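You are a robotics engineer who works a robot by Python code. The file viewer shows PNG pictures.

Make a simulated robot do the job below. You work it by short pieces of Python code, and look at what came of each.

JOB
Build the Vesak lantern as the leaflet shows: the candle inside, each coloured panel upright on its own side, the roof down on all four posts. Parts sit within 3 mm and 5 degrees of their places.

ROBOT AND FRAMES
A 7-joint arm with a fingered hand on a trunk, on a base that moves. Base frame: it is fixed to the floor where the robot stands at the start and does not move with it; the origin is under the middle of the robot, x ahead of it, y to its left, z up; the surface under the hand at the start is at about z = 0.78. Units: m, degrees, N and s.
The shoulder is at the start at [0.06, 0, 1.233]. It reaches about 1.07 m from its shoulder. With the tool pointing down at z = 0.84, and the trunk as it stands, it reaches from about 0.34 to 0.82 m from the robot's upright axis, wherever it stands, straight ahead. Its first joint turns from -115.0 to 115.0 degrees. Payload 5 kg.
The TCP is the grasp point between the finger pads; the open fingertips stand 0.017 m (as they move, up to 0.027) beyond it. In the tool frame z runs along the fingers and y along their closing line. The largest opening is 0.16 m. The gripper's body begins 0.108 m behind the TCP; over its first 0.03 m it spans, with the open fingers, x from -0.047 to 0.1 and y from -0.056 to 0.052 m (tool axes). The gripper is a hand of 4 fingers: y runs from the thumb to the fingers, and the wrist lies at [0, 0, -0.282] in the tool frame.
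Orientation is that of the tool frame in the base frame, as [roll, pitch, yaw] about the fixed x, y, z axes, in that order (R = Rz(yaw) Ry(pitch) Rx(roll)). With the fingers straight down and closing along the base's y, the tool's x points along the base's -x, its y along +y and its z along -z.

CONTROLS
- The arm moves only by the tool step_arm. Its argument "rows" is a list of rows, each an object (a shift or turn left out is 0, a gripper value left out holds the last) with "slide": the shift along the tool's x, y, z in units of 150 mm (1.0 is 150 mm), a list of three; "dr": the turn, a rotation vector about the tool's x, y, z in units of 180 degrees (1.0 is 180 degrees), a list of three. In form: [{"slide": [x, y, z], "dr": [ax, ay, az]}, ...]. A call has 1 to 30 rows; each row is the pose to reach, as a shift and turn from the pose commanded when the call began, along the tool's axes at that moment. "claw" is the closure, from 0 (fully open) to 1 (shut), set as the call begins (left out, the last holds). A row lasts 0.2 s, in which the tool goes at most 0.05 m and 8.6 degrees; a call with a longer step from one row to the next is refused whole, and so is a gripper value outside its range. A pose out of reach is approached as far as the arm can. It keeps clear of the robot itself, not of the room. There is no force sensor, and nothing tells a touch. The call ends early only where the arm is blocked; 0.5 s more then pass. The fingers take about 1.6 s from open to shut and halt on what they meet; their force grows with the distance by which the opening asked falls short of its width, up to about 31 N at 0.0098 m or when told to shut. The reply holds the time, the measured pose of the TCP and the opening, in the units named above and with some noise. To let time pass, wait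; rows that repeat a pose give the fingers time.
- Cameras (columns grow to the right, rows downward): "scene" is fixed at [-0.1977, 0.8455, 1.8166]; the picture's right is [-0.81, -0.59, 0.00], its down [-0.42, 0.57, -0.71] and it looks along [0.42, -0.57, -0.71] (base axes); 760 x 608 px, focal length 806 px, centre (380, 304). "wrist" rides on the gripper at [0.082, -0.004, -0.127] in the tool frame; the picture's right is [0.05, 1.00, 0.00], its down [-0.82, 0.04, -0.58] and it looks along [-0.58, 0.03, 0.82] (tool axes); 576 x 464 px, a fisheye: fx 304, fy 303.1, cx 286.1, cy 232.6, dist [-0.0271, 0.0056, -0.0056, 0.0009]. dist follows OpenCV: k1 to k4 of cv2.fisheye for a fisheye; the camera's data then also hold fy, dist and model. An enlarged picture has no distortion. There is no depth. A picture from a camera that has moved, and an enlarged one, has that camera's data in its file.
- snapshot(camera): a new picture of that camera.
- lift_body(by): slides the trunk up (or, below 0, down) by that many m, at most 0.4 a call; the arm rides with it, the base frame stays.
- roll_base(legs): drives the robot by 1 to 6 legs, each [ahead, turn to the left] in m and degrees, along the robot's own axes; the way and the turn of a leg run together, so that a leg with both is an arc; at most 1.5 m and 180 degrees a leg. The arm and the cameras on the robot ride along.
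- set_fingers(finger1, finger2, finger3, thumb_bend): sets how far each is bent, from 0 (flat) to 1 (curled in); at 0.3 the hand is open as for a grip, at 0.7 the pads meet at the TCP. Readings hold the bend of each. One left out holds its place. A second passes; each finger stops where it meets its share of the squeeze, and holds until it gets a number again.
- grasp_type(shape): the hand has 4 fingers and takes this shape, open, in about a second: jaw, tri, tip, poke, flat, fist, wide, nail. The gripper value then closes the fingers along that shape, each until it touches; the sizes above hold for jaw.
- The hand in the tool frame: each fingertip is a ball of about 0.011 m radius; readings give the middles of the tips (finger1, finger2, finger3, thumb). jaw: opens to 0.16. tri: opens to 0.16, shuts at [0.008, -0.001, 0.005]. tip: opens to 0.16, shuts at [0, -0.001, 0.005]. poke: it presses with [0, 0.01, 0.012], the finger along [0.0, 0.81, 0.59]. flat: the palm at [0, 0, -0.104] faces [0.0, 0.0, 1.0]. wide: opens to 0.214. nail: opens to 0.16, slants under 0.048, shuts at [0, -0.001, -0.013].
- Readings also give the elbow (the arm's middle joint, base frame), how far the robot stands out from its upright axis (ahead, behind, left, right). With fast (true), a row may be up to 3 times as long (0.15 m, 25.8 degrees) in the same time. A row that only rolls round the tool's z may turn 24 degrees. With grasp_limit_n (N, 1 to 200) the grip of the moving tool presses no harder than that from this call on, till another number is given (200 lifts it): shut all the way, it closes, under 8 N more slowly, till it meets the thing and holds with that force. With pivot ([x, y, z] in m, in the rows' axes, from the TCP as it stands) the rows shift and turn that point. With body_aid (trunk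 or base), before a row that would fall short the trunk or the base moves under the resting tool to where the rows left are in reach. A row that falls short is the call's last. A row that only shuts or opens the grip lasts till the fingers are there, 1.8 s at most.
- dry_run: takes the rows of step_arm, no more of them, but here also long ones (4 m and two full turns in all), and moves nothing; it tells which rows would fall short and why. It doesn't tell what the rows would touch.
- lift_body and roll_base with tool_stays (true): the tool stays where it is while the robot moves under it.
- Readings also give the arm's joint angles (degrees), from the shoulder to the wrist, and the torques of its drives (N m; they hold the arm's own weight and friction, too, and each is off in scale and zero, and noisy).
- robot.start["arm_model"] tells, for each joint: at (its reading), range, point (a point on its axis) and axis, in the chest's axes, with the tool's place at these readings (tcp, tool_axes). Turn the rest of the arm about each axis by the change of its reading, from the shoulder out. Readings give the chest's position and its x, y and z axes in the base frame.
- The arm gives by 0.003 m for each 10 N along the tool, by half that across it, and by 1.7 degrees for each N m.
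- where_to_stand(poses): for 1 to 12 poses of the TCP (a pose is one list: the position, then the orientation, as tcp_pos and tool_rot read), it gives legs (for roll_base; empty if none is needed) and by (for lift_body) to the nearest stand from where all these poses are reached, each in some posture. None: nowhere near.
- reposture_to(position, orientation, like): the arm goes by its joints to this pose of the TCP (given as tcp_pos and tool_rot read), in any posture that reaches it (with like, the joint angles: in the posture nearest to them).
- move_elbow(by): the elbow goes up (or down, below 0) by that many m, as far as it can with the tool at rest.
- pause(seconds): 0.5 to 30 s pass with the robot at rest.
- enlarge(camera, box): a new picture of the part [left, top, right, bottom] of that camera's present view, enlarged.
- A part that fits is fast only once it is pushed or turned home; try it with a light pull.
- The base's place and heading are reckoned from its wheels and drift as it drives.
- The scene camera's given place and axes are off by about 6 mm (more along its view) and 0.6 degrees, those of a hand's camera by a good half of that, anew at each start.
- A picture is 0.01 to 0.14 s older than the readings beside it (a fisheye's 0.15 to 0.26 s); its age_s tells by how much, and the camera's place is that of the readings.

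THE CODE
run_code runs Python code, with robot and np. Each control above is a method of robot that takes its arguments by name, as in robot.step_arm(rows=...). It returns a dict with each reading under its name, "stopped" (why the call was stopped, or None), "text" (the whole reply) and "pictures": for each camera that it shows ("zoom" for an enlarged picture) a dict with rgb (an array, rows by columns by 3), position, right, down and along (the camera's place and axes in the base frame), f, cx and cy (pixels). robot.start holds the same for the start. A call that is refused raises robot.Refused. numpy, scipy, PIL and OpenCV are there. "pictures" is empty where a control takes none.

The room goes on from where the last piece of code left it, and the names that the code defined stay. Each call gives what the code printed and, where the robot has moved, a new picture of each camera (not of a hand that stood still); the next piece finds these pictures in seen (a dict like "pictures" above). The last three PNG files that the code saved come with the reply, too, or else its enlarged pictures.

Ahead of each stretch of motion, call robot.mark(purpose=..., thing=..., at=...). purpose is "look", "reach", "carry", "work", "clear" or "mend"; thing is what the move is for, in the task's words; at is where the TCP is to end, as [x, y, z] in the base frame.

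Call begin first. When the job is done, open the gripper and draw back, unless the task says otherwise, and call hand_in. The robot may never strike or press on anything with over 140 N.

Request:
begin()

```text
The code runs in /workdir/runs/start0.
time_s: 0.0
tcp_pos: [0.411, -0.3146, 1.0532]
tool_rot: [179.9, 0.1, -180.0]
gripper_width: 0.1602
shape: jaw
bend: [0.3, 0.3, 0.3, 0.3]
fingertips: [[0.0304, 0.0893, 0.0074], [-0.0003, 0.0894, 0.007], [-0.0302, 0.09, 0.007], [-0.0006, -0.0914, 0.0042]]
joint angles: [42.1, 19.6, 0.3, 115.7, -13.8, 52.1, -145.5]
joint torques: [-0.01, -15.68, -0.25, -11.59, -0.08, 0.02, 0.12]
elbow: [0.1834, -0.1087, 1.5874]
trunk travel left (down, up): [-0.842, 0.148]
robot x, y, heading: [0.0006, 0.0008, -0.1]
stands out: [0.478, 0.302, 0.345, 0.422]
chest position: [-0.0005, -0.0003, 1.2373]
chest axes: [[1.0, 0.0, 0.0], [0.0, 1.0, 0.0], [0.0, 0.0, 1.0]]
at 0 s; pictures: scene, wrist
```

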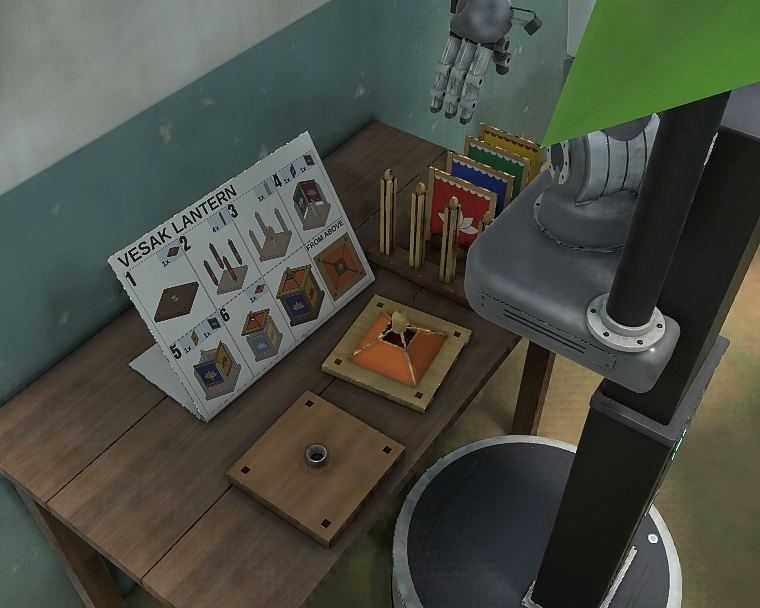

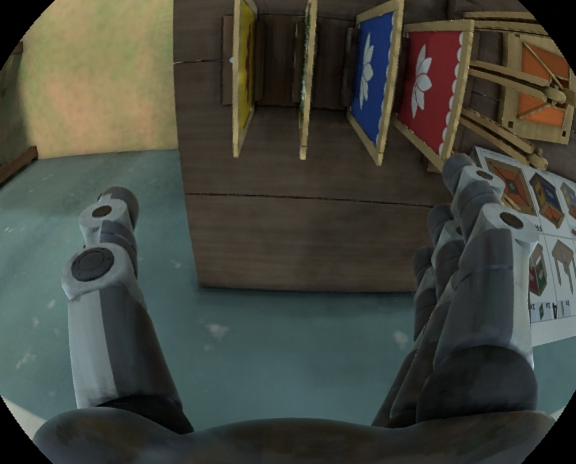

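```python
from PIL import Image
import cv2, json
print(robot.start.keys())
for k,v in robot.start.items():
    if k not in('pictures','text'): print(k,v)
for c,p in robot.start['pictures'].items():
    print(c,{k:v for k,v in p.items() if k!='rgb'})
def zoom(cam,box,name):
    r=robot.enlarge(camera=cam,box=box)
    p=r['pictures']['zoom']
    Image.fromarray(p['rgb']).save(name)
    print(name,p['rgb'].shape,{k:v for k,v in p.items() if k!='rgb'})
    return p
z1=zoom('scene',[100,120,390,430],'z1.png')
z2=zoom('scene',[110,200,260,350],'z2.png')
z3=zoom('scene',[230,130,380,280],'z3.png')
```

```text
dict_keys(['stopped', 'text', 'time_s', 'tcp_pos', 'tool_rot', 'gripper_width', 'shape', 'bend', 'fingertips', 'joint angles', 'joint torques', 'elbow', 'trunk travel left (down, up)', 'robot x, y, heading', 'stands out', 'chest position', 'chest axes', 'pictures', 'arm_model'])
stopped None
time_s 0.0
tcp_pos [0.411, -0.3146, 1.0532]
tool_rot [179.9, 0.1, -180.0]
gripper_width 0.1602
shape jaw
bend [0.3, 0.3, 0.3, 0.3]
fingertips [[0.0304, 0.0893, 0.0074], [-0.0003, 0.0894, 0.007], [-0.0302, 0.09, 0.007], [-0.0006, -0.0914, 0.0042]]
joint angles [42.1, 19.6, 0.3, 115.7, -13.8, 52.1, -145.5]
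joint torques [-0.01, -15.68, -0.25, -11.59, -0.08, 0.02, 0.12]
elbow [0.1834, -0.1087, 1.5874]
trunk travel left (down, up) [-0.842, 0.148]
robot x, y, heading [0.0006, 0.0008, -0.1]
stands out [0.478, 0.302, 0.345, 0.422]
chest position [-0.0005, -0.0003, 1.2373]
chest axes [[1.0, 0.0, 0.0], [0.0, 1.0, 0.0], [0.0, 0.0, 1.0]]
arm_model {'at': [42.07, 19.55, 0.3, 115.73, -13.78, 52.09, -145.51], 'range': [[-112.0, 112.0], [-18.0, 155.0], [-147.0, 147.0], [2.0, 147.0], [-164.0, 164.0], [-164.0, 164.0], [-172.0, 172.0]], 'point': [[0.06, 0.0001, -0.1029], [0.06, 0.0001, -0.0029], [0.0888, -0.026, 0.1064], [0.1838, -0.1115, 0.3484], [0.2709, -0.1891, 0.2868], [0.4113, -0.3142, 0.0969], [0.4114, -0.3142, 0.0269]], 'axis': [[0.0, 0.0, -1.0], [0.6701, 0.7423, 0.0], [0.2484, -0.2242, 0.9424], [0.6664, 0.7456, 0.0017], [0.5254, -0.468, -0.7106], [0.7142, 0.4908, -0.499], [0.0012, 0.0006, -1.0]], 'slides': [False, False, False, False, False, False, False], 'tcp': [0.4116, -0.3141, -0.1848], 'tool_axes': [[-1.0, -0.0001, -0.0012], [-0.0001, 1.0, 0.0006], [0.0012, 0.0006, -1.0]]}
scene {'position': array([-0.1977,  0.8455,  1.8166]), 'right': array([-0.8088, -0.5881,  0.    ]), 'down': array([-0.4152,  0.5711, -0.7081]), 'along': array([ 0.4164, -0.5727, -0.7061]), 'f': 805.6, 'cx': 380.0, 'cy': 304.0, 'age_s': 0.088}
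wrist {'position': array([ 0.3302, -0.3195,  1.1817]), 'right': array([-0.0531,  0.9986,  0.0017]), 'down': array([0.8148, 0.0423, 0.5782]), 'along': array([ 0.5774,  0.0322, -0.8158]), 'f': 304.0, 'cx': 286.1, 'cy': 232.6, 'fy': 303.1, 'dist': array([-0.0271,  0.0056, -0.0056,  0.0009]), 'model': 'fisheye', 'age_s': 0.188}
z1.png (608, 760, 3) {'position': array([-0.1977,  0.8455,  1.8166]), 'right': array([-0.8088, -0.5881,  0.    ]), 'down': array([-0.4152,  0.5711, -0.7081]), 'along': array([ 0.4164, -0.5727, -0.7061]), 'f': 1580.1, 'cx': 644.8, 'cy': 360.9, 'age_s': 0.088}
z2.png (608, 760, 3) {'position': array([-0.1977,  0.8455,  1.8166]), 'right': array([-0.8088, -0.5881,  0.    ]), 'down': array([-0.4152,  0.5711, -0.7081]), 'along': array([ 0.4164, -0.5727, -0.7061]), 'f': 3265.5, 'cx': 1170.4, 'cy': 421.5, 'age_s': 0.088}
z3.png (608, 760, 3) {'position': array([-0.1977,  0.8455,  1.8166]), 'right': array([-0.8088, -0.5881,  0.    ]), 'down': array([-0.4152,  0.5711, -0.7081]), 'along': array([ 0.4164, -0.5727, -0.7061]), 'f': 3265.5, 'cx': 684.0, 'cy': 705.3, 'age_s': 0.088}
at 0 s; pictures: z1.png, z2.png, z3.png
```

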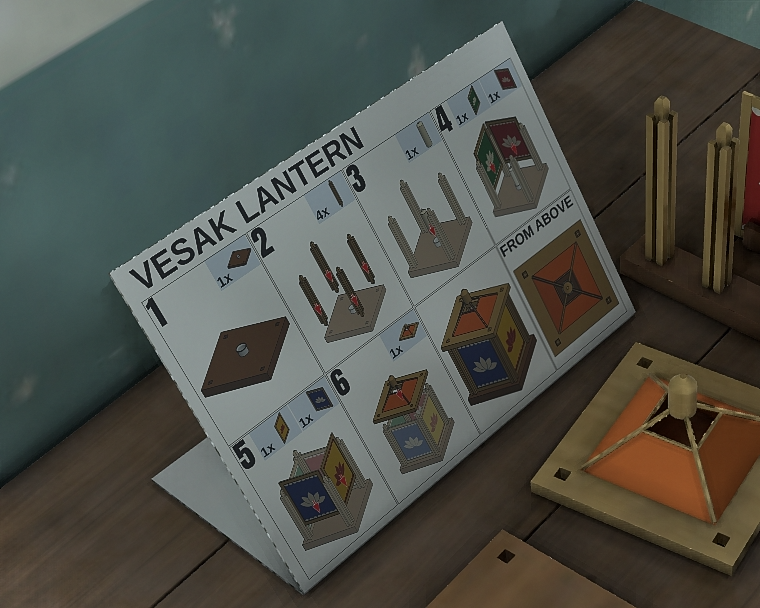

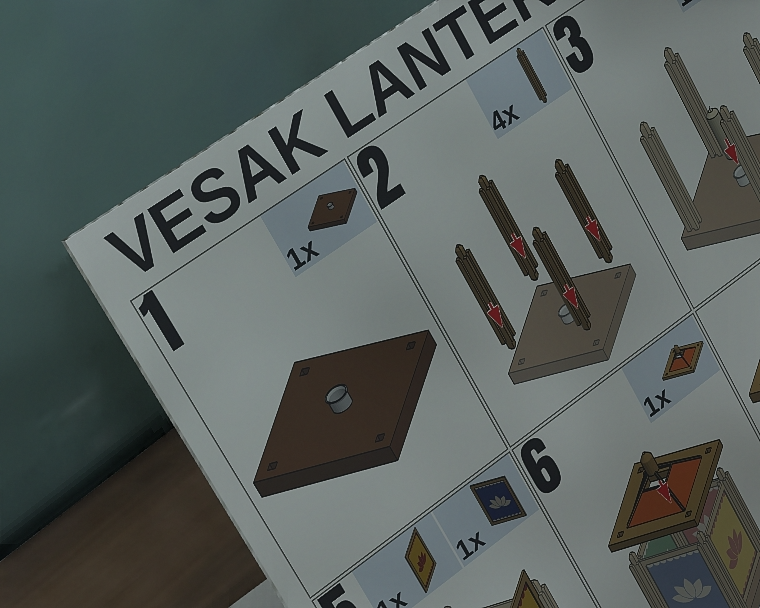

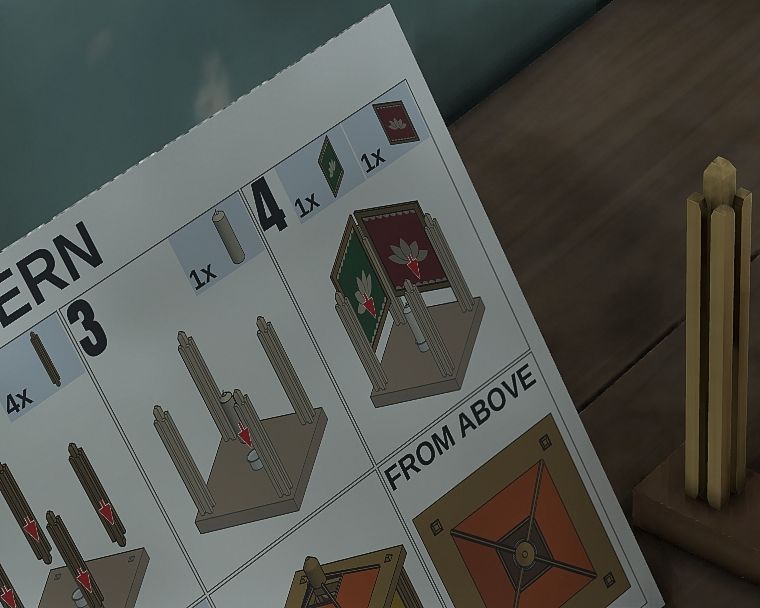

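```python
z4=zoom('scene',[160,290,290,420],'z4.png')
z5=zoom('scene',[255,220,385,340],'z5.png')
z6=zoom('scene',[360,110,560,310],'z6.png')
```

```text
z4.png (608, 760, 3) {'position': array([-0.1977,  0.8455,  1.8166]), 'right': array([-0.8088, -0.5881,  0.    ]), 'down': array([-0.4152,  0.5711, -0.7081]), 'along': array([ 0.4164, -0.5727, -0.7061]), 'f': 3767.9, 'cx': 1104.9, 'cy': 65.5, 'age_s': 0.088}
z5.png (608, 760, 3) {'position': array([-0.1977,  0.8455,  1.8166]), 'right': array([-0.8088, -0.5881,  0.    ]), 'down': array([-0.4152,  0.5711, -0.7081]), 'along': array([ 0.4164, -0.5727, -0.7061]), 'f': 4081.9, 'cx': 684.0, 'cy': 425.6, 'age_s': 0.088}
z6.png (608, 760, 3) {'position': array([-0.1977,  0.8455,  1.8166]), 'right': array([-0.8088, -0.5881,  0.    ]), 'down': array([-0.4152,  0.5711, -0.7081]), 'along': array([ 0.4164, -0.5727, -0.7061]), 'f': 2449.1, 'cx': 136.8, 'cy': 589.8, 'age_s': 0.088}
at 0 s; pictures: z4.png, z5.png, z6.png
```

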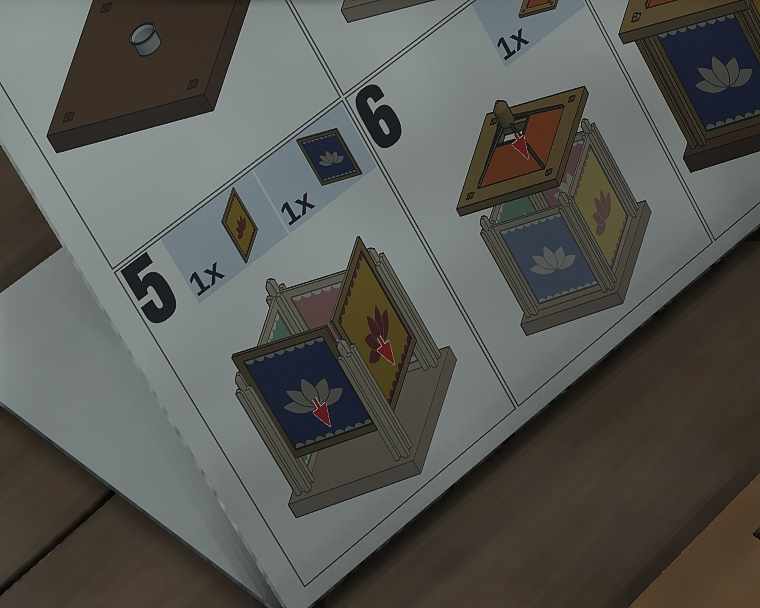

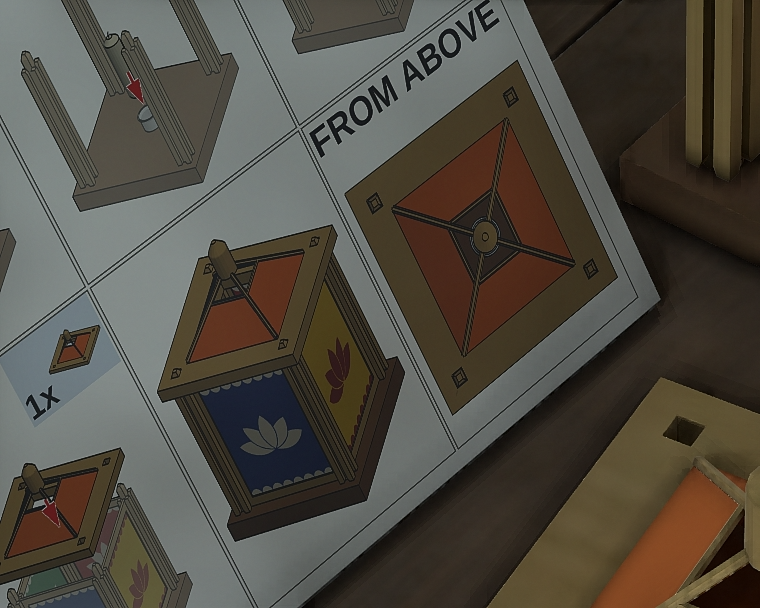

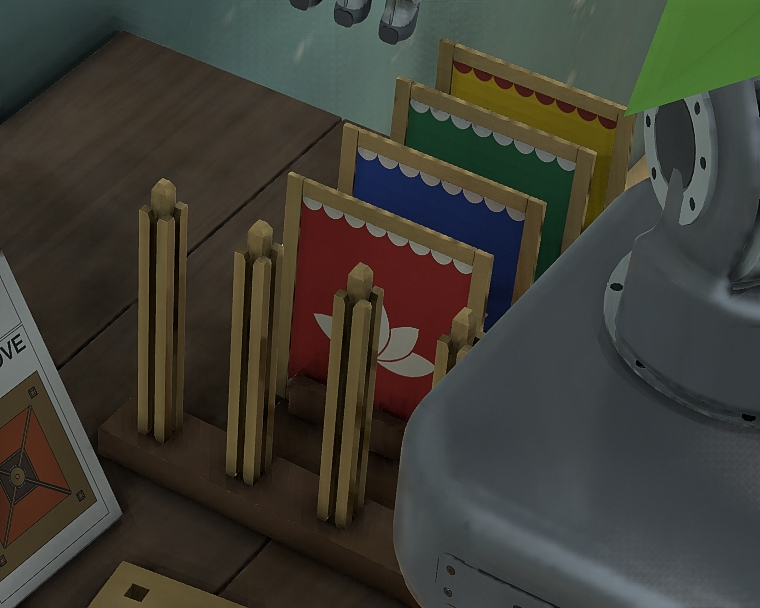

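```python
w0=robot.start['pictures']['wrist']
Image.fromarray(w0['rgb']).resize((1152,928),Image.LANCZOS).save('w0.png')
z7=zoom('wrist',[400,0,576,180],'z7.png')
z8=zoom('scene',[215,380,415,550],'z8.png')
```

```text
z7.png (576, 576, 3) {'position': array([ 0.3302, -0.3195,  1.1817]), 'right': array([-0.0531,  0.9986,  0.0017]), 'down': array([0.8148, 0.0423, 0.5782]), 'along': array([ 0.5774,  0.0322, -0.8158]), 'f': 293.9, 'cx': -54.6, 'cy': 630.2, 'age_s': 0.188}
z8.png (608, 760, 3) {'position': array([-0.1977,  0.8455,  1.8166]), 'right': array([-0.8088, -0.5881,  0.    ]), 'down': array([-0.4152,  0.5711, -0.7081]), 'along': array([ 0.4164, -0.5727, -0.7061]), 'f': 2881.3, 'cx': 612.5, 'cy': -271.8, 'age_s': 0.088}
at 0 s; pictures: w0.png, z7.png, z8.png
```

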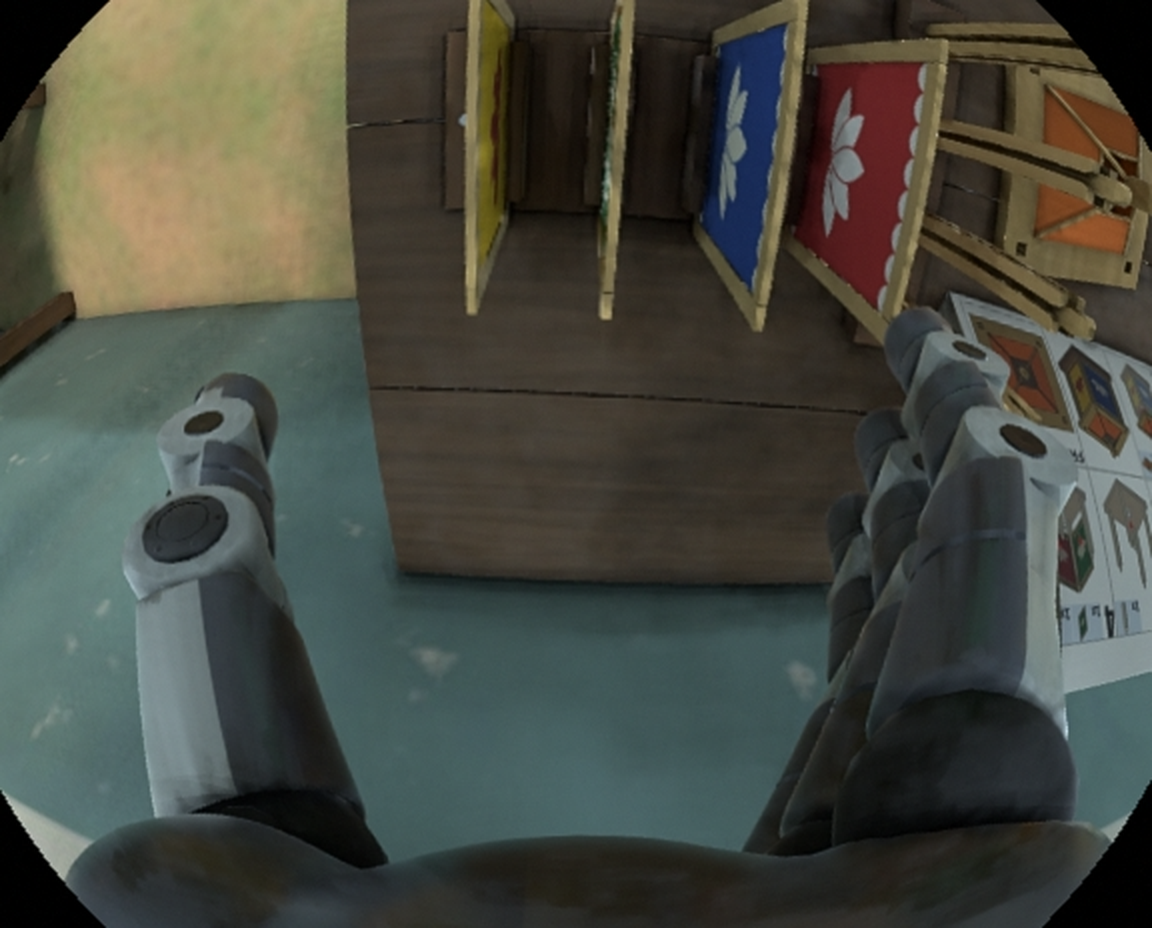

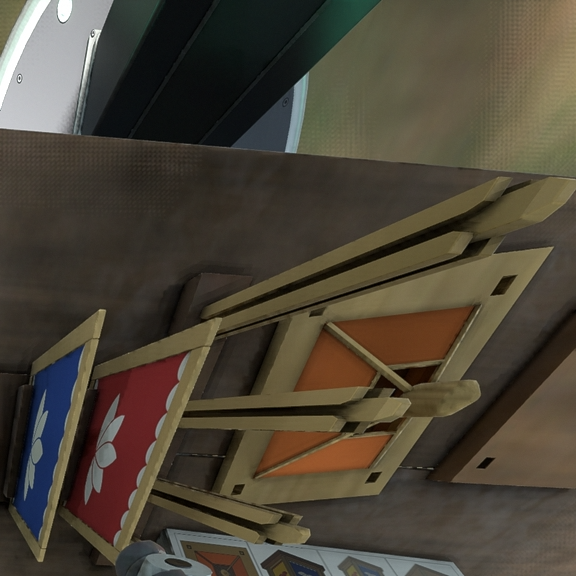

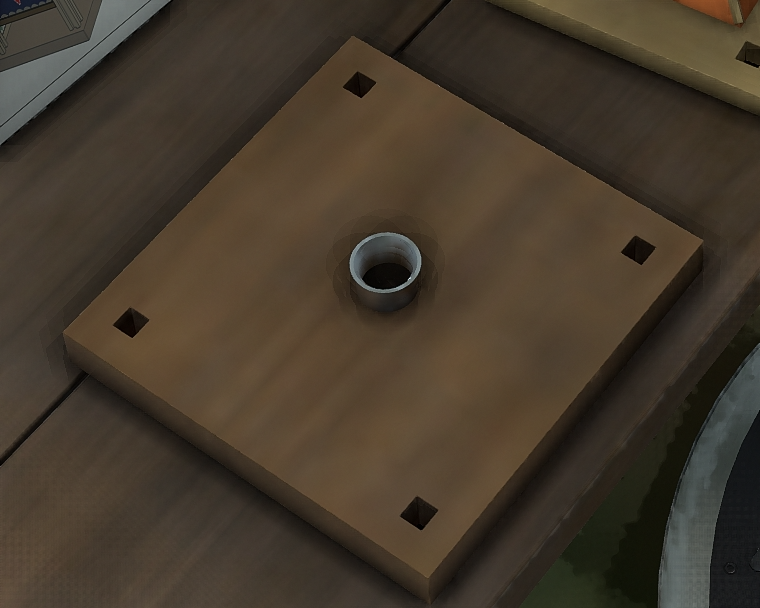

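```python
z9=zoom('wrist',[190,0,330,140],'z9.png')
z10=zoom('scene',[365,150,485,290],'z10.png')
z11=zoom('wrist',[410,60,560,200],'z11.png')
```

```text
z9.png (576, 576, 3) {'position': array([ 0.3302, -0.3195,  1.1817]), 'right': array([-0.0531,  0.9986,  0.0017]), 'down': array([0.8148, 0.0423, 0.5782]), 'along': array([ 0.5774,  0.0322, -0.8158]), 'f': 793.9, 'cx': 383.6, 'cy': 827.6, 'age_s': 0.188}
z10.png (608, 760, 3) {'position': array([-0.1977,  0.8455,  1.8166]), 'right': array([-0.8088, -0.5881,  0.    ]), 'down': array([-0.4152,  0.5711, -0.7081]), 'along': array([ 0.4164, -0.5727, -0.7061]), 'f': 3498.8, 'cx': 184.6, 'cy': 668.8, 'age_s': 0.088}
z11.png (576, 576, 3) {'position': array([ 0.3302, -0.3195,  1.1817]), 'right': array([-0.0531,  0.9986,  0.0017]), 'down': array([0.8148, 0.0423, 0.5782]), 'along': array([ 0.5774,  0.0322, -0.8158]), 'f': 467.1, 'cx': -203.7, 'cy': 560.9, 'age_s': 0.188}
at 0 s; pictures: z9.png, z10.png, z11.png
```

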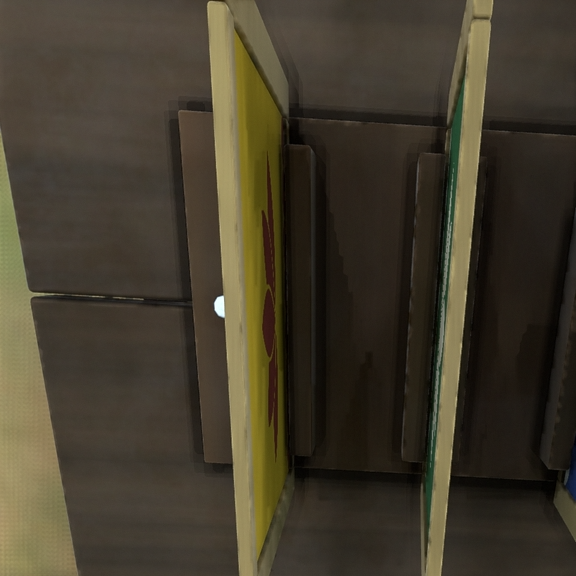

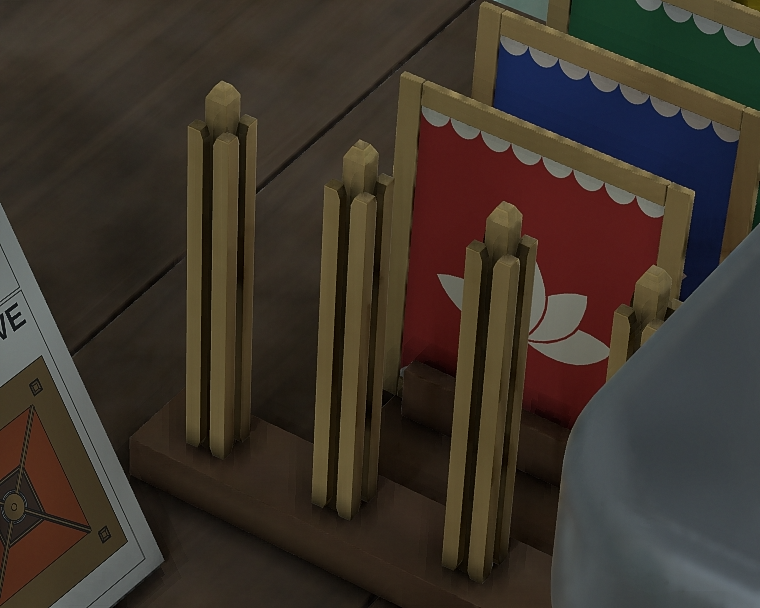

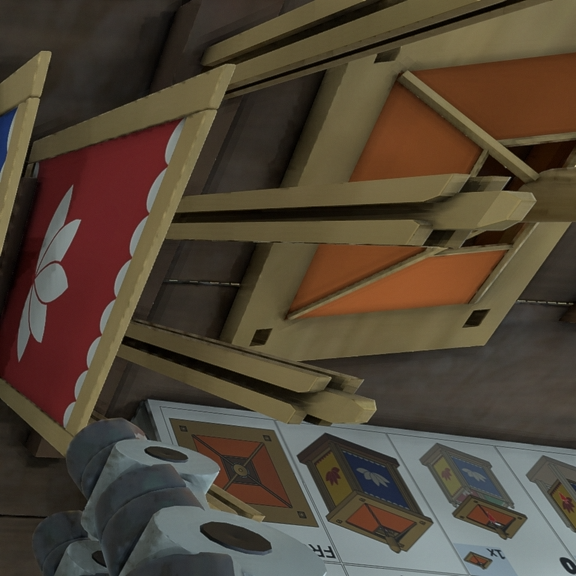

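```python
from scipy.spatial.transform import Rotation as Rot
def camR(p): return np.array([p['right'],p['down'],p['along']]).T
def ray(p,u,v):
    if p.get('model')=='fisheye':
        K=np.array([[p['f'],0,p['cx']],[0,p['fy'],p['cy']],[0,0,1]])
        xy=cv2.fisheye.undistortPoints(np.array([[[u,v]]],float),K,np.array(p['dist'],float))[0,0]
        d=np.array([xy[0],xy[1],1.])
    else: d=np.array([(u-p['cx'])/p['f'],(v-p['cy'])/p['f'],1.])
    d=camR(p)@d
    return np.array(p['position'],float),d/np.linalg.norm(d)
def onz(p,u,v,z):
    o,d=ray(p,u,v); return o+d*(z-o[2])/d[2]
def proj(p,X):
    X=np.atleast_2d(X); c=(X-np.array(p['position']))@camR(p)
    if p.get('model')=='fisheye':
        r=np.hypot(c[:,0],c[:,1]); th=np.arctan2(r,c[:,2]); k=p['dist']
        td=th*(1+k[0]*th**2+k[1]*th**4+k[2]*th**6+k[3]*th**8)
        return np.c_[p['f']*td*c[:,0]/np.maximum(r,1e-9)+p['cx'],p['fy']*td*c[:,1]/np.maximum(r,1e-9)+p['cy']]
    return np.c_[p['f']*c[:,0]/c[:,2]+p['cx'],p['f']*c[:,1]/c[:,2]+p['cy']]
def tri(*obs):
    A=np.zeros((3,3));b=np.zeros(3);rs=[]
    for p,u,v in obs:
        o,d=ray(p,u,v);M=np.eye(3)-np.outer(d,d);A+=M;b+=M@o;rs.append((o,d))
    X=np.linalg.solve(A,b)
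    return X,[round(float(np.linalg.norm(np.cross(X-o,d))),4) for o,d in rs]
np.set_printoptions(precision=4,suppress=True)
s0=robot.start['pictures']['scene']
for n,(u,v) in dict(tablefar=(375,121),tl=(0,405),t2=(143,580),edge=(330,580),edge2=(520,340)).items(): print(n,onz(s0,u,v,0.78))
for uv in [(352,36),(703,240),(429,572),(63,332),(360,84),(638,250),(419,512),(131,322)]: print(uv,onz(z8,*uv,0.798))
print('post2 tip',tri((z10,361,143),(z11,375,408)))
print('post3 tip',tri((z10,505,205),(z11,533,203)))
print('red corner near',tri((z10,692,190),(z11,232,66)))
print('roof hole',tri((z5,683,430),(z11,477,318)))
z12=zoom('wrist',[60,0,250,120],'z12.png')
z13=zoom('wrist',[250,0,450,100],'z13.png')
z14=zoom('scene',[280,100,420,260],'z14.png')
```

```text
tablefar [ 0.7828 -0.483   0.78  ]
tl [0.775  0.5538 0.78  ]
t2 [0.3618 0.6226 0.78  ]
edge [0.1567 0.4734 0.78  ]
edge2 [ 0.1638 -0.0669  0.78  ]
(352, 36) [0.3823 0.2481 0.798 ]
(703, 240) [0.1908 0.2458 0.798 ]
(429, 572) [0.1885 0.4352 0.798 ]
(63, 332) [0.3788 0.4392 0.798 ]
(360, 84) [0.362  0.2671 0.798 ]
(638, 250) [0.2101 0.2662 0.798 ]
(419, 512) [0.2078 0.4173 0.798 ]
(131, 322) [0.3594 0.419  0.798 ]
post2 tip (array([ 0.3847, -0.0863,  1.0016]), [0.0107, 0.0107])
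post3 tip (array([ 0.3202, -0.0885,  1.0022]), [0.0097, 0.0097])
red corner near (array([ 0.2884, -0.1798,  0.9706]), [0.0087, 0.0087])
roof hole (array([0.3534, 0.0845, 0.8759]), [0.0024, 0.0024])
z12.png (576, 576, 3) {'position': array([ 0.3302, -0.3195,  1.1817]), 'right': array([-0.0531,  0.9986,  0.0017]), 'down': array([0.8148, 0.0423, 0.5782]), 'along': array([ 0.5774,  0.0322, -0.8158]), 'f': 457.5, 'cx': 633.2, 'cy': 704.6, 'age_s': 0.188}
z13.png (576, 576, 3) {'position': array([ 0.3302, -0.3195,  1.1817]), 'right': array([-0.0531,  0.9986,  0.0017]), 'down': array([0.8148, 0.0423, 0.5782]), 'along': array([ 0.5774,  0.0322, -0.8158]), 'f': 589.8, 'cx': 90.7, 'cy': 772.7, 'age_s': 0.188}
z14.png (608, 760, 3) {'position': array([-0.1977,  0.8455,  1.8166]), 'right': array([-0.8088, -0.5881,  0.    ]), 'down': array([-0.4152,  0.5711, -0.7081]), 'along': array([ 0.4164, -0.5727, -0.7061]), 'f': 3061.4, 'cx': 494.0, 'cy': 775.2, 'age_s': 0.088}
at 0 s; pictures: z12.png, z13.png, z14.png
```

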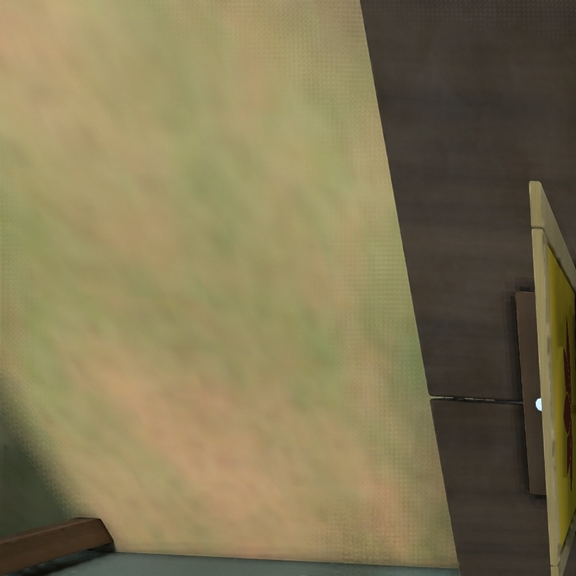

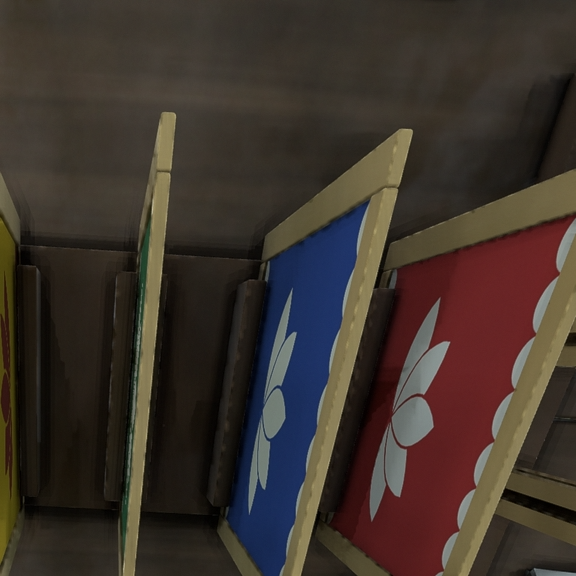

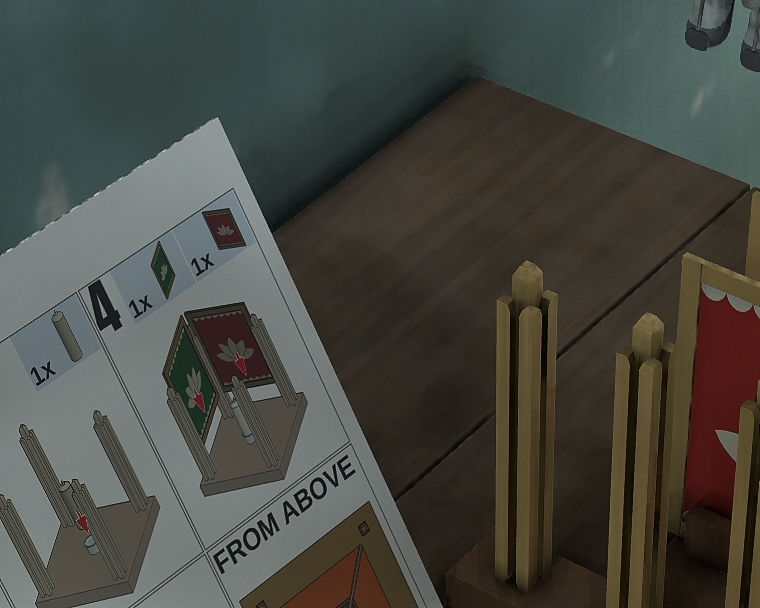

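```python
z15=zoom('wrist',[200,25,270,95],'z15.png')
z16=zoom('scene',[310,280,490,420],'z16.png')
z17=zoom('scene',[0,300,260,608],'z17.png')
```

```text
z15.png (576, 576, 3) {'position': array([ 0.3302, -0.3195,  1.1817]), 'right': array([-0.0531,  0.9986,  0.0017]), 'down': array([0.8148, 0.0423, 0.5782]), 'along': array([ 0.5774,  0.0322, -0.8158]), 'f': 1544.0, 'cx': 607.9, 'cy': 1334.6, 'age_s': 0.188}
z16.png (608, 760, 3) {'position': array([-0.1977,  0.8455,  1.8166]), 'right': array([-0.8088, -0.5881,  0.    ]), 'down': array([-0.4152,  0.5711, -0.7081]), 'along': array([ 0.4164, -0.5727, -0.7061]), 'f': 3401.6, 'cx': 295.6, 'cy': 109.8, 'age_s': 0.088}
z17.png (608, 760, 3) {'position': array([-0.1977,  0.8455,  1.8166]), 'right': array([-0.8088, -0.5881,  0.    ]), 'down': array([-0.4152,  0.5711, -0.7081]), 'along': array([ 0.4164, -0.5727, -0.7061]), 'f': 1590.4, 'cx': 750.1, 'cy': 7.9, 'age_s': 0.088}
at 0 s; pictures: z15.png, z16.png, z17.png
```

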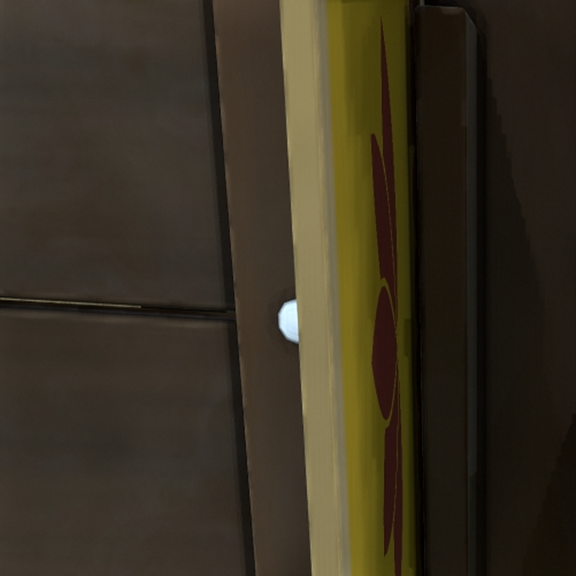

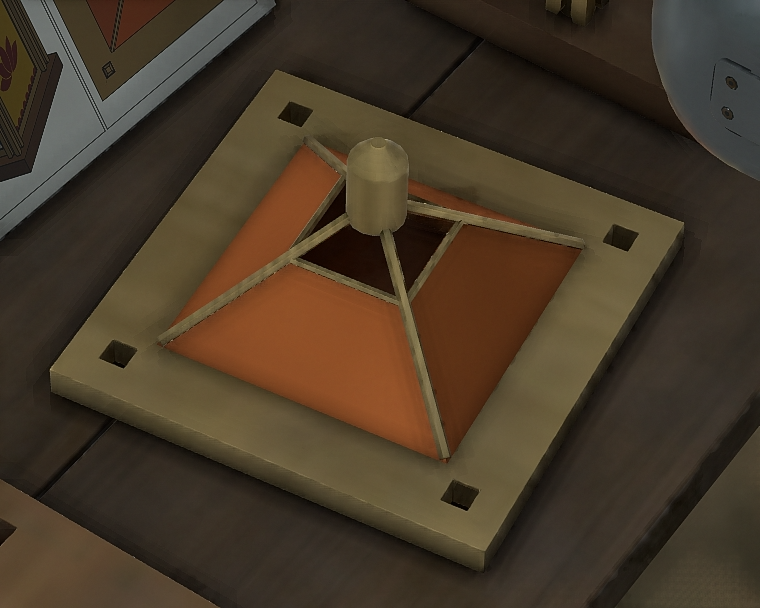

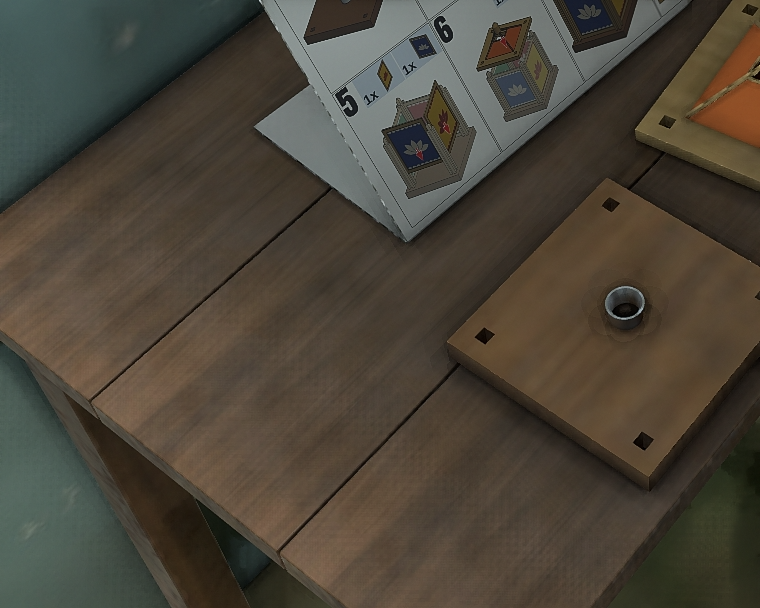

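```python
z18=zoom('wrist',[150,0,450,60],'z18.png')
z19=zoom('wrist',[380,120,576,330],'z19.png')
z20=zoom('scene',[420,200,600,400],'z20.png')
```

```text
z18.png (576, 576, 3) {'position': array([ 0.3302, -0.3195,  1.1817]), 'right': array([-0.0531,  0.9986,  0.0017]), 'down': array([0.8148, 0.0423, 0.5782]), 'along': array([ 0.5774,  0.0322, -0.8158]), 'f': 392.5, 'cx': 253.0, 'cy': 644.7, 'age_s': 0.188}
z19.png (576, 576, 3) {'position': array([ 0.3302, -0.3195,  1.1817]), 'right': array([-0.0531,  0.9986,  0.0017]), 'down': array([0.8148, 0.0423, 0.5782]), 'along': array([ 0.5774,  0.0322, -0.8158]), 'f': 435.8, 'cx': -139.6, 'cy': 309.7, 'age_s': 0.188}
z20.png (608, 760, 3) {'position': array([-0.1977,  0.8455,  1.8166]), 'right': array([-0.8088, -0.5881,  0.    ]), 'down': array([-0.4152,  0.5711, -0.7081]), 'along': array([ 0.4164, -0.5727, -0.7061]), 'f': 2449.1, 'cx': -15.2, 'cy': 316.2, 'age_s': 0.088}
at 0 s; pictures: z18.png, z19.png, z20.png
```

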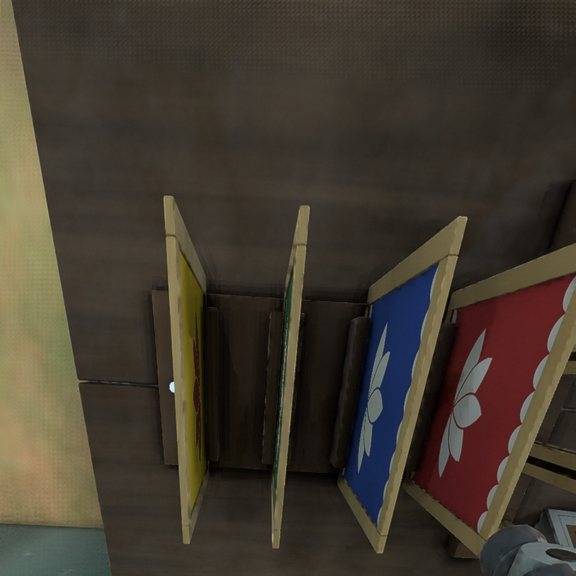

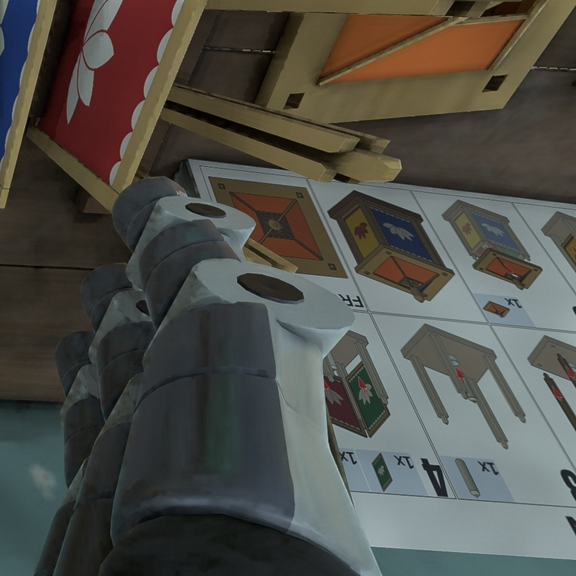

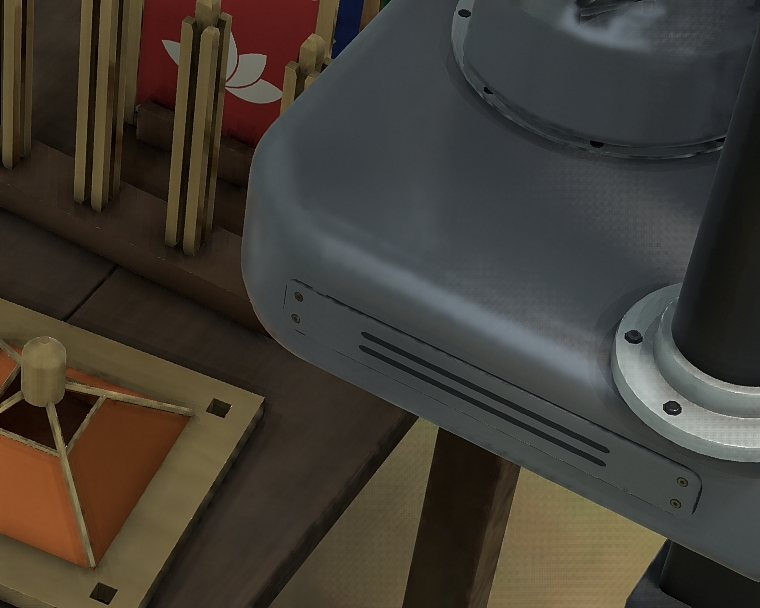

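```python
print('leaflet bottom',onz(s0,207,422,0.78),onz(s0,376,280,0.78),'flap',onz(s0,129,364,0.78))
# mosaic rectification of leaflet
src=np.float32([[108,258],[306,131],[376,280],[207,422]])
W,H=1400,960
dst=np.float32([[0,0],[W,0],[W,H],[0,H]])
Hm=cv2.getPerspectiveTransform(src,dst)
out=np.zeros((H,W,3),np.uint8)
for z in (z1,z2,z3,z4,z5):
    s=z['f']/s0['f']; A=np.array([[1/s,0,380-z['cx']/s],[0,1/s,304-z['cy']/s],[0,0,1]])
    im=cv2.warpPerspective(z['rgb'],Hm@A,(W,H),flags=cv2.INTER_CUBIC)
    m=cv2.warpPerspective(np.ones(z['rgb'].shape[:2],np.uint8),Hm@A,(W,H),flags=cv2.INTER_NEAREST)
    m=cv2.erode(m,np.ones((5,5),np.uint8))>0
    out[m]=im[m]
Image.fromarray(np.clip(out*1.6,0,255).astype(np.uint8)).save('leaf.png')
for n,uv in dict(p1=(223,85),p2=(361,143),p3=(505,205),p4=(654,268)).items(): print(n,onz(z10,*uv,0.99))
print('roof',[onz(z16,*uv,0.792) for uv in [(276,69),(685,222),(484,551),(50,367)]])
print('roof holes',[onz(z16,*uv,0.792) for uv in [(294,113),(620,237),(459,495),(118,353)]])
```

```text
leaflet bottom [0.4798 0.3812 0.78  ] [ 0.4572 -0.0425  0.78  ] flap [0.6731 0.3716 0.78  ]
p1 [ 0.4726 -0.1027  0.99  ]
p2 [ 0.4061 -0.1031  0.99  ]
p3 [ 0.3388 -0.1026  0.99  ]
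p4 [ 0.2724 -0.1028  0.99  ]
roof [array([ 0.428 , -0.0007,  0.792 ]), array([ 0.2379, -0.027 ,  0.792 ]), array([0.2103, 0.1634, 0.792 ]), array([0.4004, 0.1886, 0.792 ])]
roof holes [array([0.4059, 0.0164, 0.792 ]), array([ 0.2551, -0.0041,  0.792 ]), array([0.233 , 0.1467, 0.792 ]), array([0.3831, 0.1669, 0.792 ])]
at 0 s; pictures: leaf.png
```

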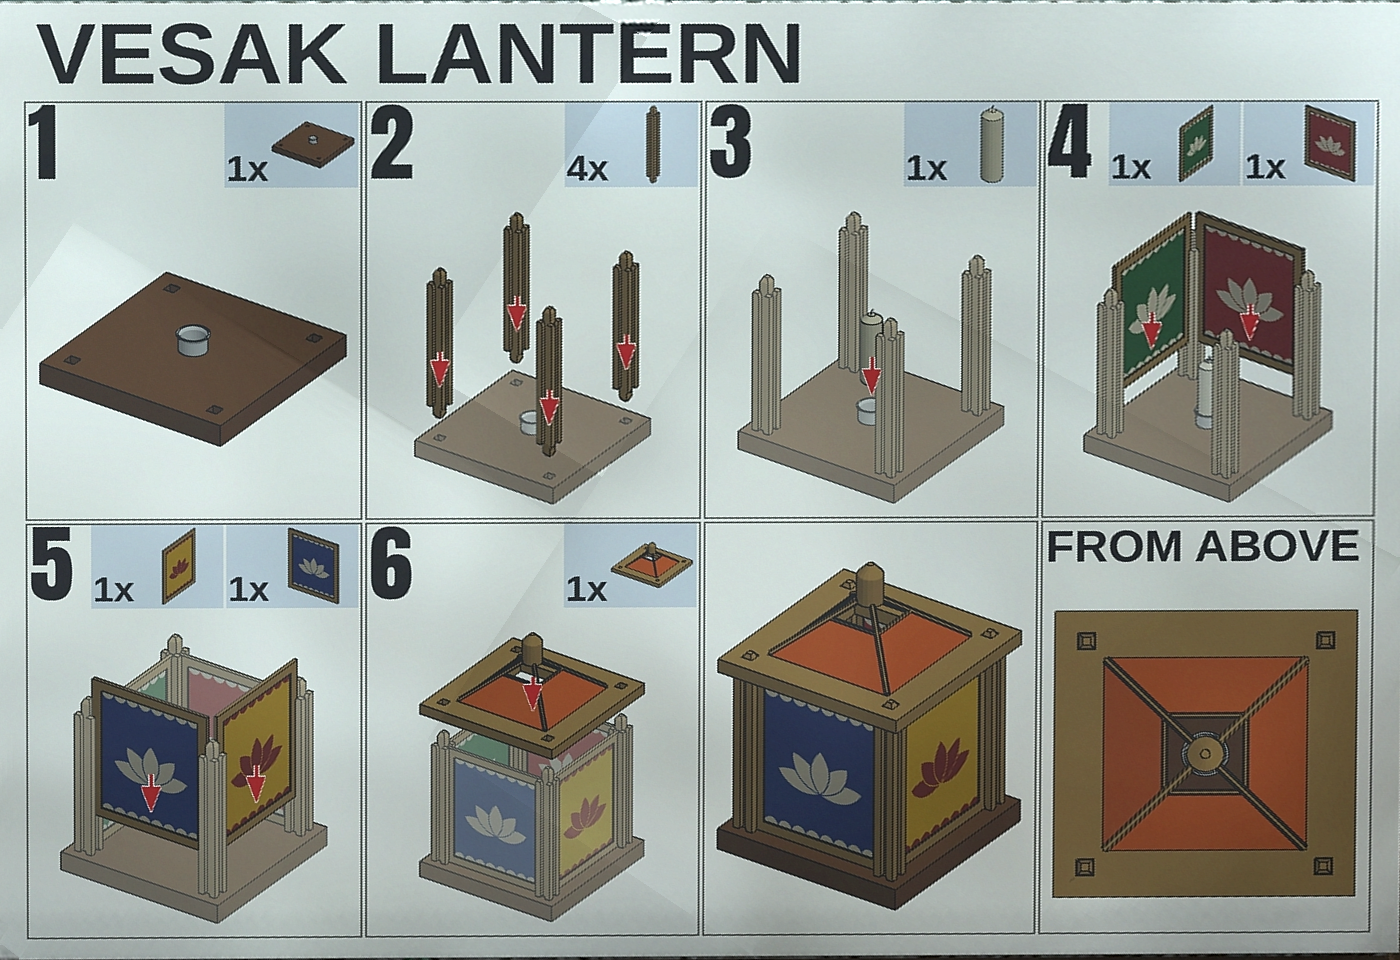

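```python
print(proj(s0,[[0.16,0.62,0.78],[0.22,0.56,0.78],[0.22,0.56,0.85]]))
z21=zoom('scene',[100,540,400,608],'z21.png')
```

```text
[[255.0235 668.2758]
 [251.9835 603.4792]
 [245.7798 578.842 ]]
z21.png (608, 760, 3) {'position': array([-0.1977,  0.8455,  1.8166]), 'right': array([-0.8088, -0.5881,  0.    ]), 'down': array([-0.4152,  0.5711, -0.7081]), 'along': array([ 0.4164, -0.5727, -0.7061]), 'f': 2041.0, 'cx': 709.3, 'cy': -162.1, 'age_s': 0.088}
at 0 s; pictures: z21.png
```

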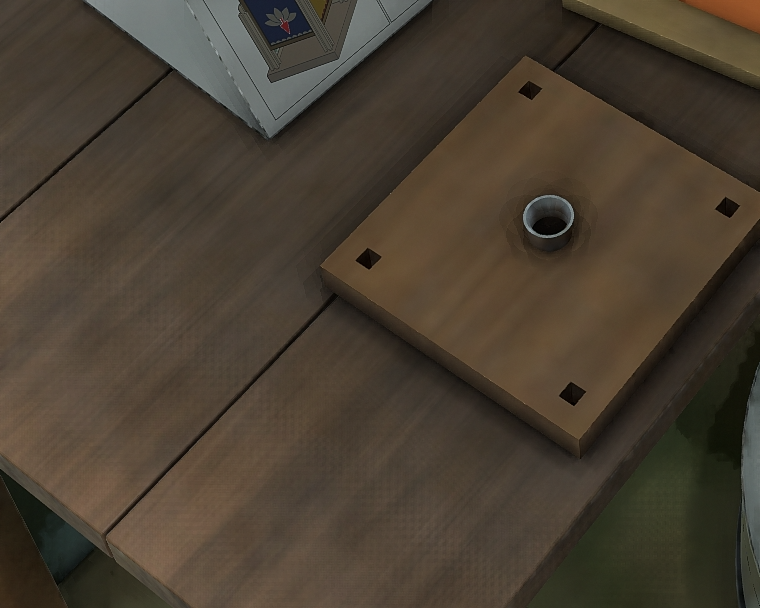

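```python
D=[180,0,180]
poses=[[0.265,-0.095,0.95]+D,[0.265,-0.095,1.05]+D,[0.465,-0.095,0.95]+D,[0.21,0.266,0.95]+D,[0.36,0.42,0.95]+D,[0.285,0.342,0.86]+D,
       [0.365,-0.37,0.95]+D,[0.365,-0.18,1.17]+D,[0.285,0.266,1.17]+D,[0.21,0.342,1.17,180,0,90],[0.32,0.08,0.87]+D,[0.285,0.342,1.1]+D]
r=robot.where_to_stand(poses=poses); print(r['text'])
cur=dict(pos=np.array(robot.start['tcp_pos']),R=Rot.from_euler('xyz',robot.start['tool_rot'],degrees=True))
def rowto(p0,R0,p,R):
    return {'slide':list(map(float,R0.inv().apply(np.array(p)-p0)/0.15)),'dr':list(map(float,(R0.inv()*R).as_rotvec()/np.pi))}
for P in poses:
    r=robot.dry_run(rows=[rowto(cur['pos'],cur['R'],P[:3],Rot.from_euler('xyz',P[3:],degrees=True))]); print(P,r['text'])
```

```text
legs: [[-0.075, 0.0]]
by: -0.1
[0.265, -0.095, 0.95, 180, 0, 180] would fall short: row 1 (row 1: joint 4 at its end (1 is at the shoulder); short by 0.085 m and 0.0 degrees; the last pose is in reach with the trunk moved by -0.2 m; with body_aid the robot looks for a place from which the rows are in reach)
fingertips at the last pose, as now bent (base frame): [[0.236, -0.005, 0.943], [0.266, -0.005, 0.943], [0.296, -0.005, 0.943], [0.266, -0.187, 0.946]]
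[0.265, -0.095, 1.05, 180, 0, 180] would fall short: row 1 (row 1: joint 4 at its end (1 is at the shoulder); short by 0.063 m and 0.0 degrees; the last pose is in reach with the trunk moved by -0.1 m; with body_aid the robot looks for a place from which the rows are in reach)
fingertips at the last pose, as now bent (base frame): [[0.236, -0.005, 1.043], [0.266, -0.005, 1.043], [0.296, -0.005, 1.043], [0.266, -0.187, 1.046]]
[0.465, -0.095, 0.95, 180, 0, 180] every row is in reach
fingertips at the last pose, as now bent (base frame): [[0.436, -0.005, 0.943], [0.466, -0.005, 0.943], [0.496, -0.005, 0.943], [0.466, -0.187, 0.946]]
[0.21, 0.266, 0.95, 180, 0, 180] would fall short: row 1 (row 1: joint 4 at its end (1 is at the shoulder); short by 0.389 m and 0.0 degrees; another posture of the arm reaches the last pose; with body_aid the robot looks for a place from which the rows are in reach)
fingertips at the last pose, as now bent (base frame): [[0.18, 0.356, 0.942], [0.21, 0.356, 0.942], [0.24, 0.356, 0.942], [0.211, 0.174, 0.946]]
[0.36, 0.42, 0.95, 180, 0, 180] every row is in reach
fingertips at the last pose, as now bent (base frame): [[0.33, 0.51, 0.942], [0.36, 0.51, 0.942], [0.39, 0.51, 0.942], [0.361, 0.328, 0.945]]
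[0.285, 0.342, 0.86, 180, 0, 180] would fall short: row 1 (row 1: joint 4 at its end (1 is at the shoulder); short by 0.385 m and 0.0 degrees; another posture of the arm reaches the last pose; with body_aid the robot looks for a place from which the rows are in reach)
fingertips at the last pose, as now bent (base frame): [[0.255, 0.432, 0.852], [0.285, 0.432, 0.852], [0.315, 0.432, 0.852], [0.286, 0.25, 0.856]]
[0.365, -0.37, 0.95, 180, 0, 180] every row is in reach
fingertips at the last pose, as now bent (base frame): [[0.336, -0.28, 0.943], [0.366, -0.28, 0.943], [0.396, -0.28, 0.943], [0.366, -0.462, 0.946]]
[0.365, -0.18, 1.17, 180, 0, 180] every row is in reach
fingertips at the last pose, as now bent (base frame): [[0.336, -0.089, 1.163], [0.366, -0.089, 1.163], [0.396, -0.089, 1.163], [0.366, -0.271, 1.166]]
[0.285, 0.266, 1.17, 180, 0, 180] every row is in reach
fingertips at the last pose, as now bent (base frame): [[0.256, 0.357, 1.162], [0.286, 0.357, 1.162], [0.316, 0.357, 1.162], [0.286, 0.175, 1.166]]
[0.21, 0.342, 1.17, 180, 0, 90] would fall short: row 1 (row 1: the arm would meet the robot's body; short by 0.198 m and 25.0 degrees; another posture of the arm reaches the last pose; with body_aid the robot looks for a place from which the rows are in reach)
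fingertips at the last pose, as now bent (base frame): [[0.301, 0.373, 1.162], [0.301, 0.343, 1.162], [0.301, 0.313, 1.162], [0.119, 0.343, 1.166]]
[0.32, 0.08, 0.87, 180, 0, 180] would fall short: row 1 (row 1: joint 4 at its end (1 is at the shoulder); short by 0.148 m and 0.0 degrees; the last pose is in reach with the trunk moved by 0.05 m; with body_aid the robot looks for a place from which the rows are in reach)
fingertips at the last pose, as now bent (base frame): [[0.291, 0.17, 0.863], [0.321, 0.17, 0.863], [0.351, 0.17, 0.863], [0.321, -0.012, 0.866]]
[0.285, 0.342, 1.1, 180, 0, 180] every row is in reach
fingertips at the last pose, as now bent (base frame): [[0.256, 0.433, 1.092], [0.286, 0.433, 1.092], [0.316, 0.433, 1.092], [0.286, 0.251, 1.096]]
at 0 s; pictures: scene, wrist
```

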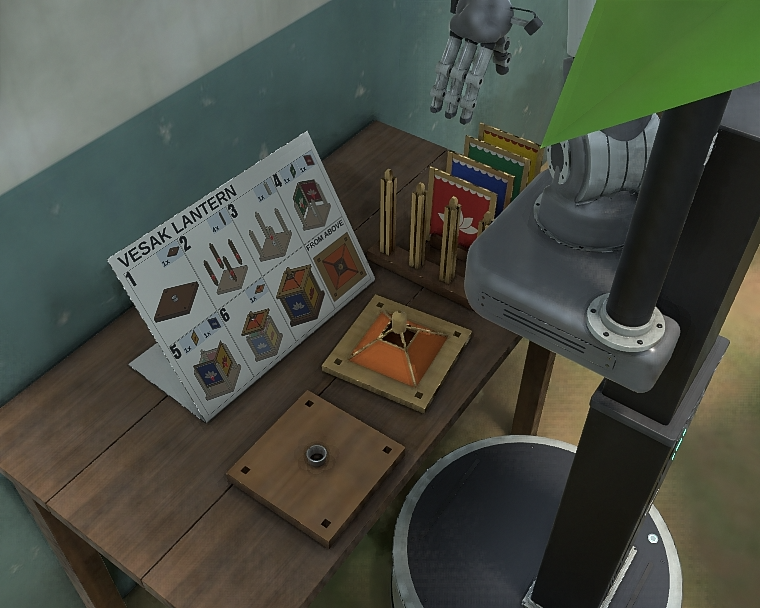

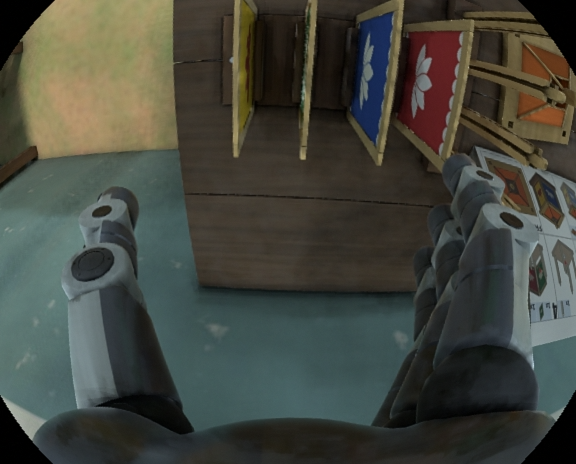

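```python
robot.mark(purpose='reach',thing='posts',at=[0.241,-0.3146,1.053])
r=robot.roll_base(legs=[[-0.17,0]]); print(r['text'])
```

```text
time_s: 1.5
tcp_pos: [0.2431, -0.3145, 1.0551]
tool_rot: [179.8, 0.0, -180.0]
gripper_width: 0.1602
shape: jaw
bend: [0.3, 0.3, 0.3, 0.3]
fingertips: [[0.0304, 0.0893, 0.0074], [-0.0003, 0.0894, 0.007], [-0.0302, 0.09, 0.007], [-0.0006, -0.0914, 0.0042]]
joint angles: [42.1, 19.4, 0.3, 115.7, -13.8, 52.4, -145.6]
joint torques: [0.65, -16.17, -1.65, -11.56, -0.08, 0.02, 0.07]
elbow: [0.0138, -0.1131, 1.5824]
trunk travel left (down, up): [-0.842, 0.148]
robot x, y, heading: [-0.1716, 0.0004, -0.1]
stands out: [0.48, 0.302, 0.345, 0.422]
chest position: [-0.1684, -0.0001, 1.2357]
chest axes: [[1.0, -0.0013, -0.0015], [0.0013, 1.0, 0.0001], [0.0015, -0.0001, 1.0]]
at 2 s; pictures: scene, wrist
```

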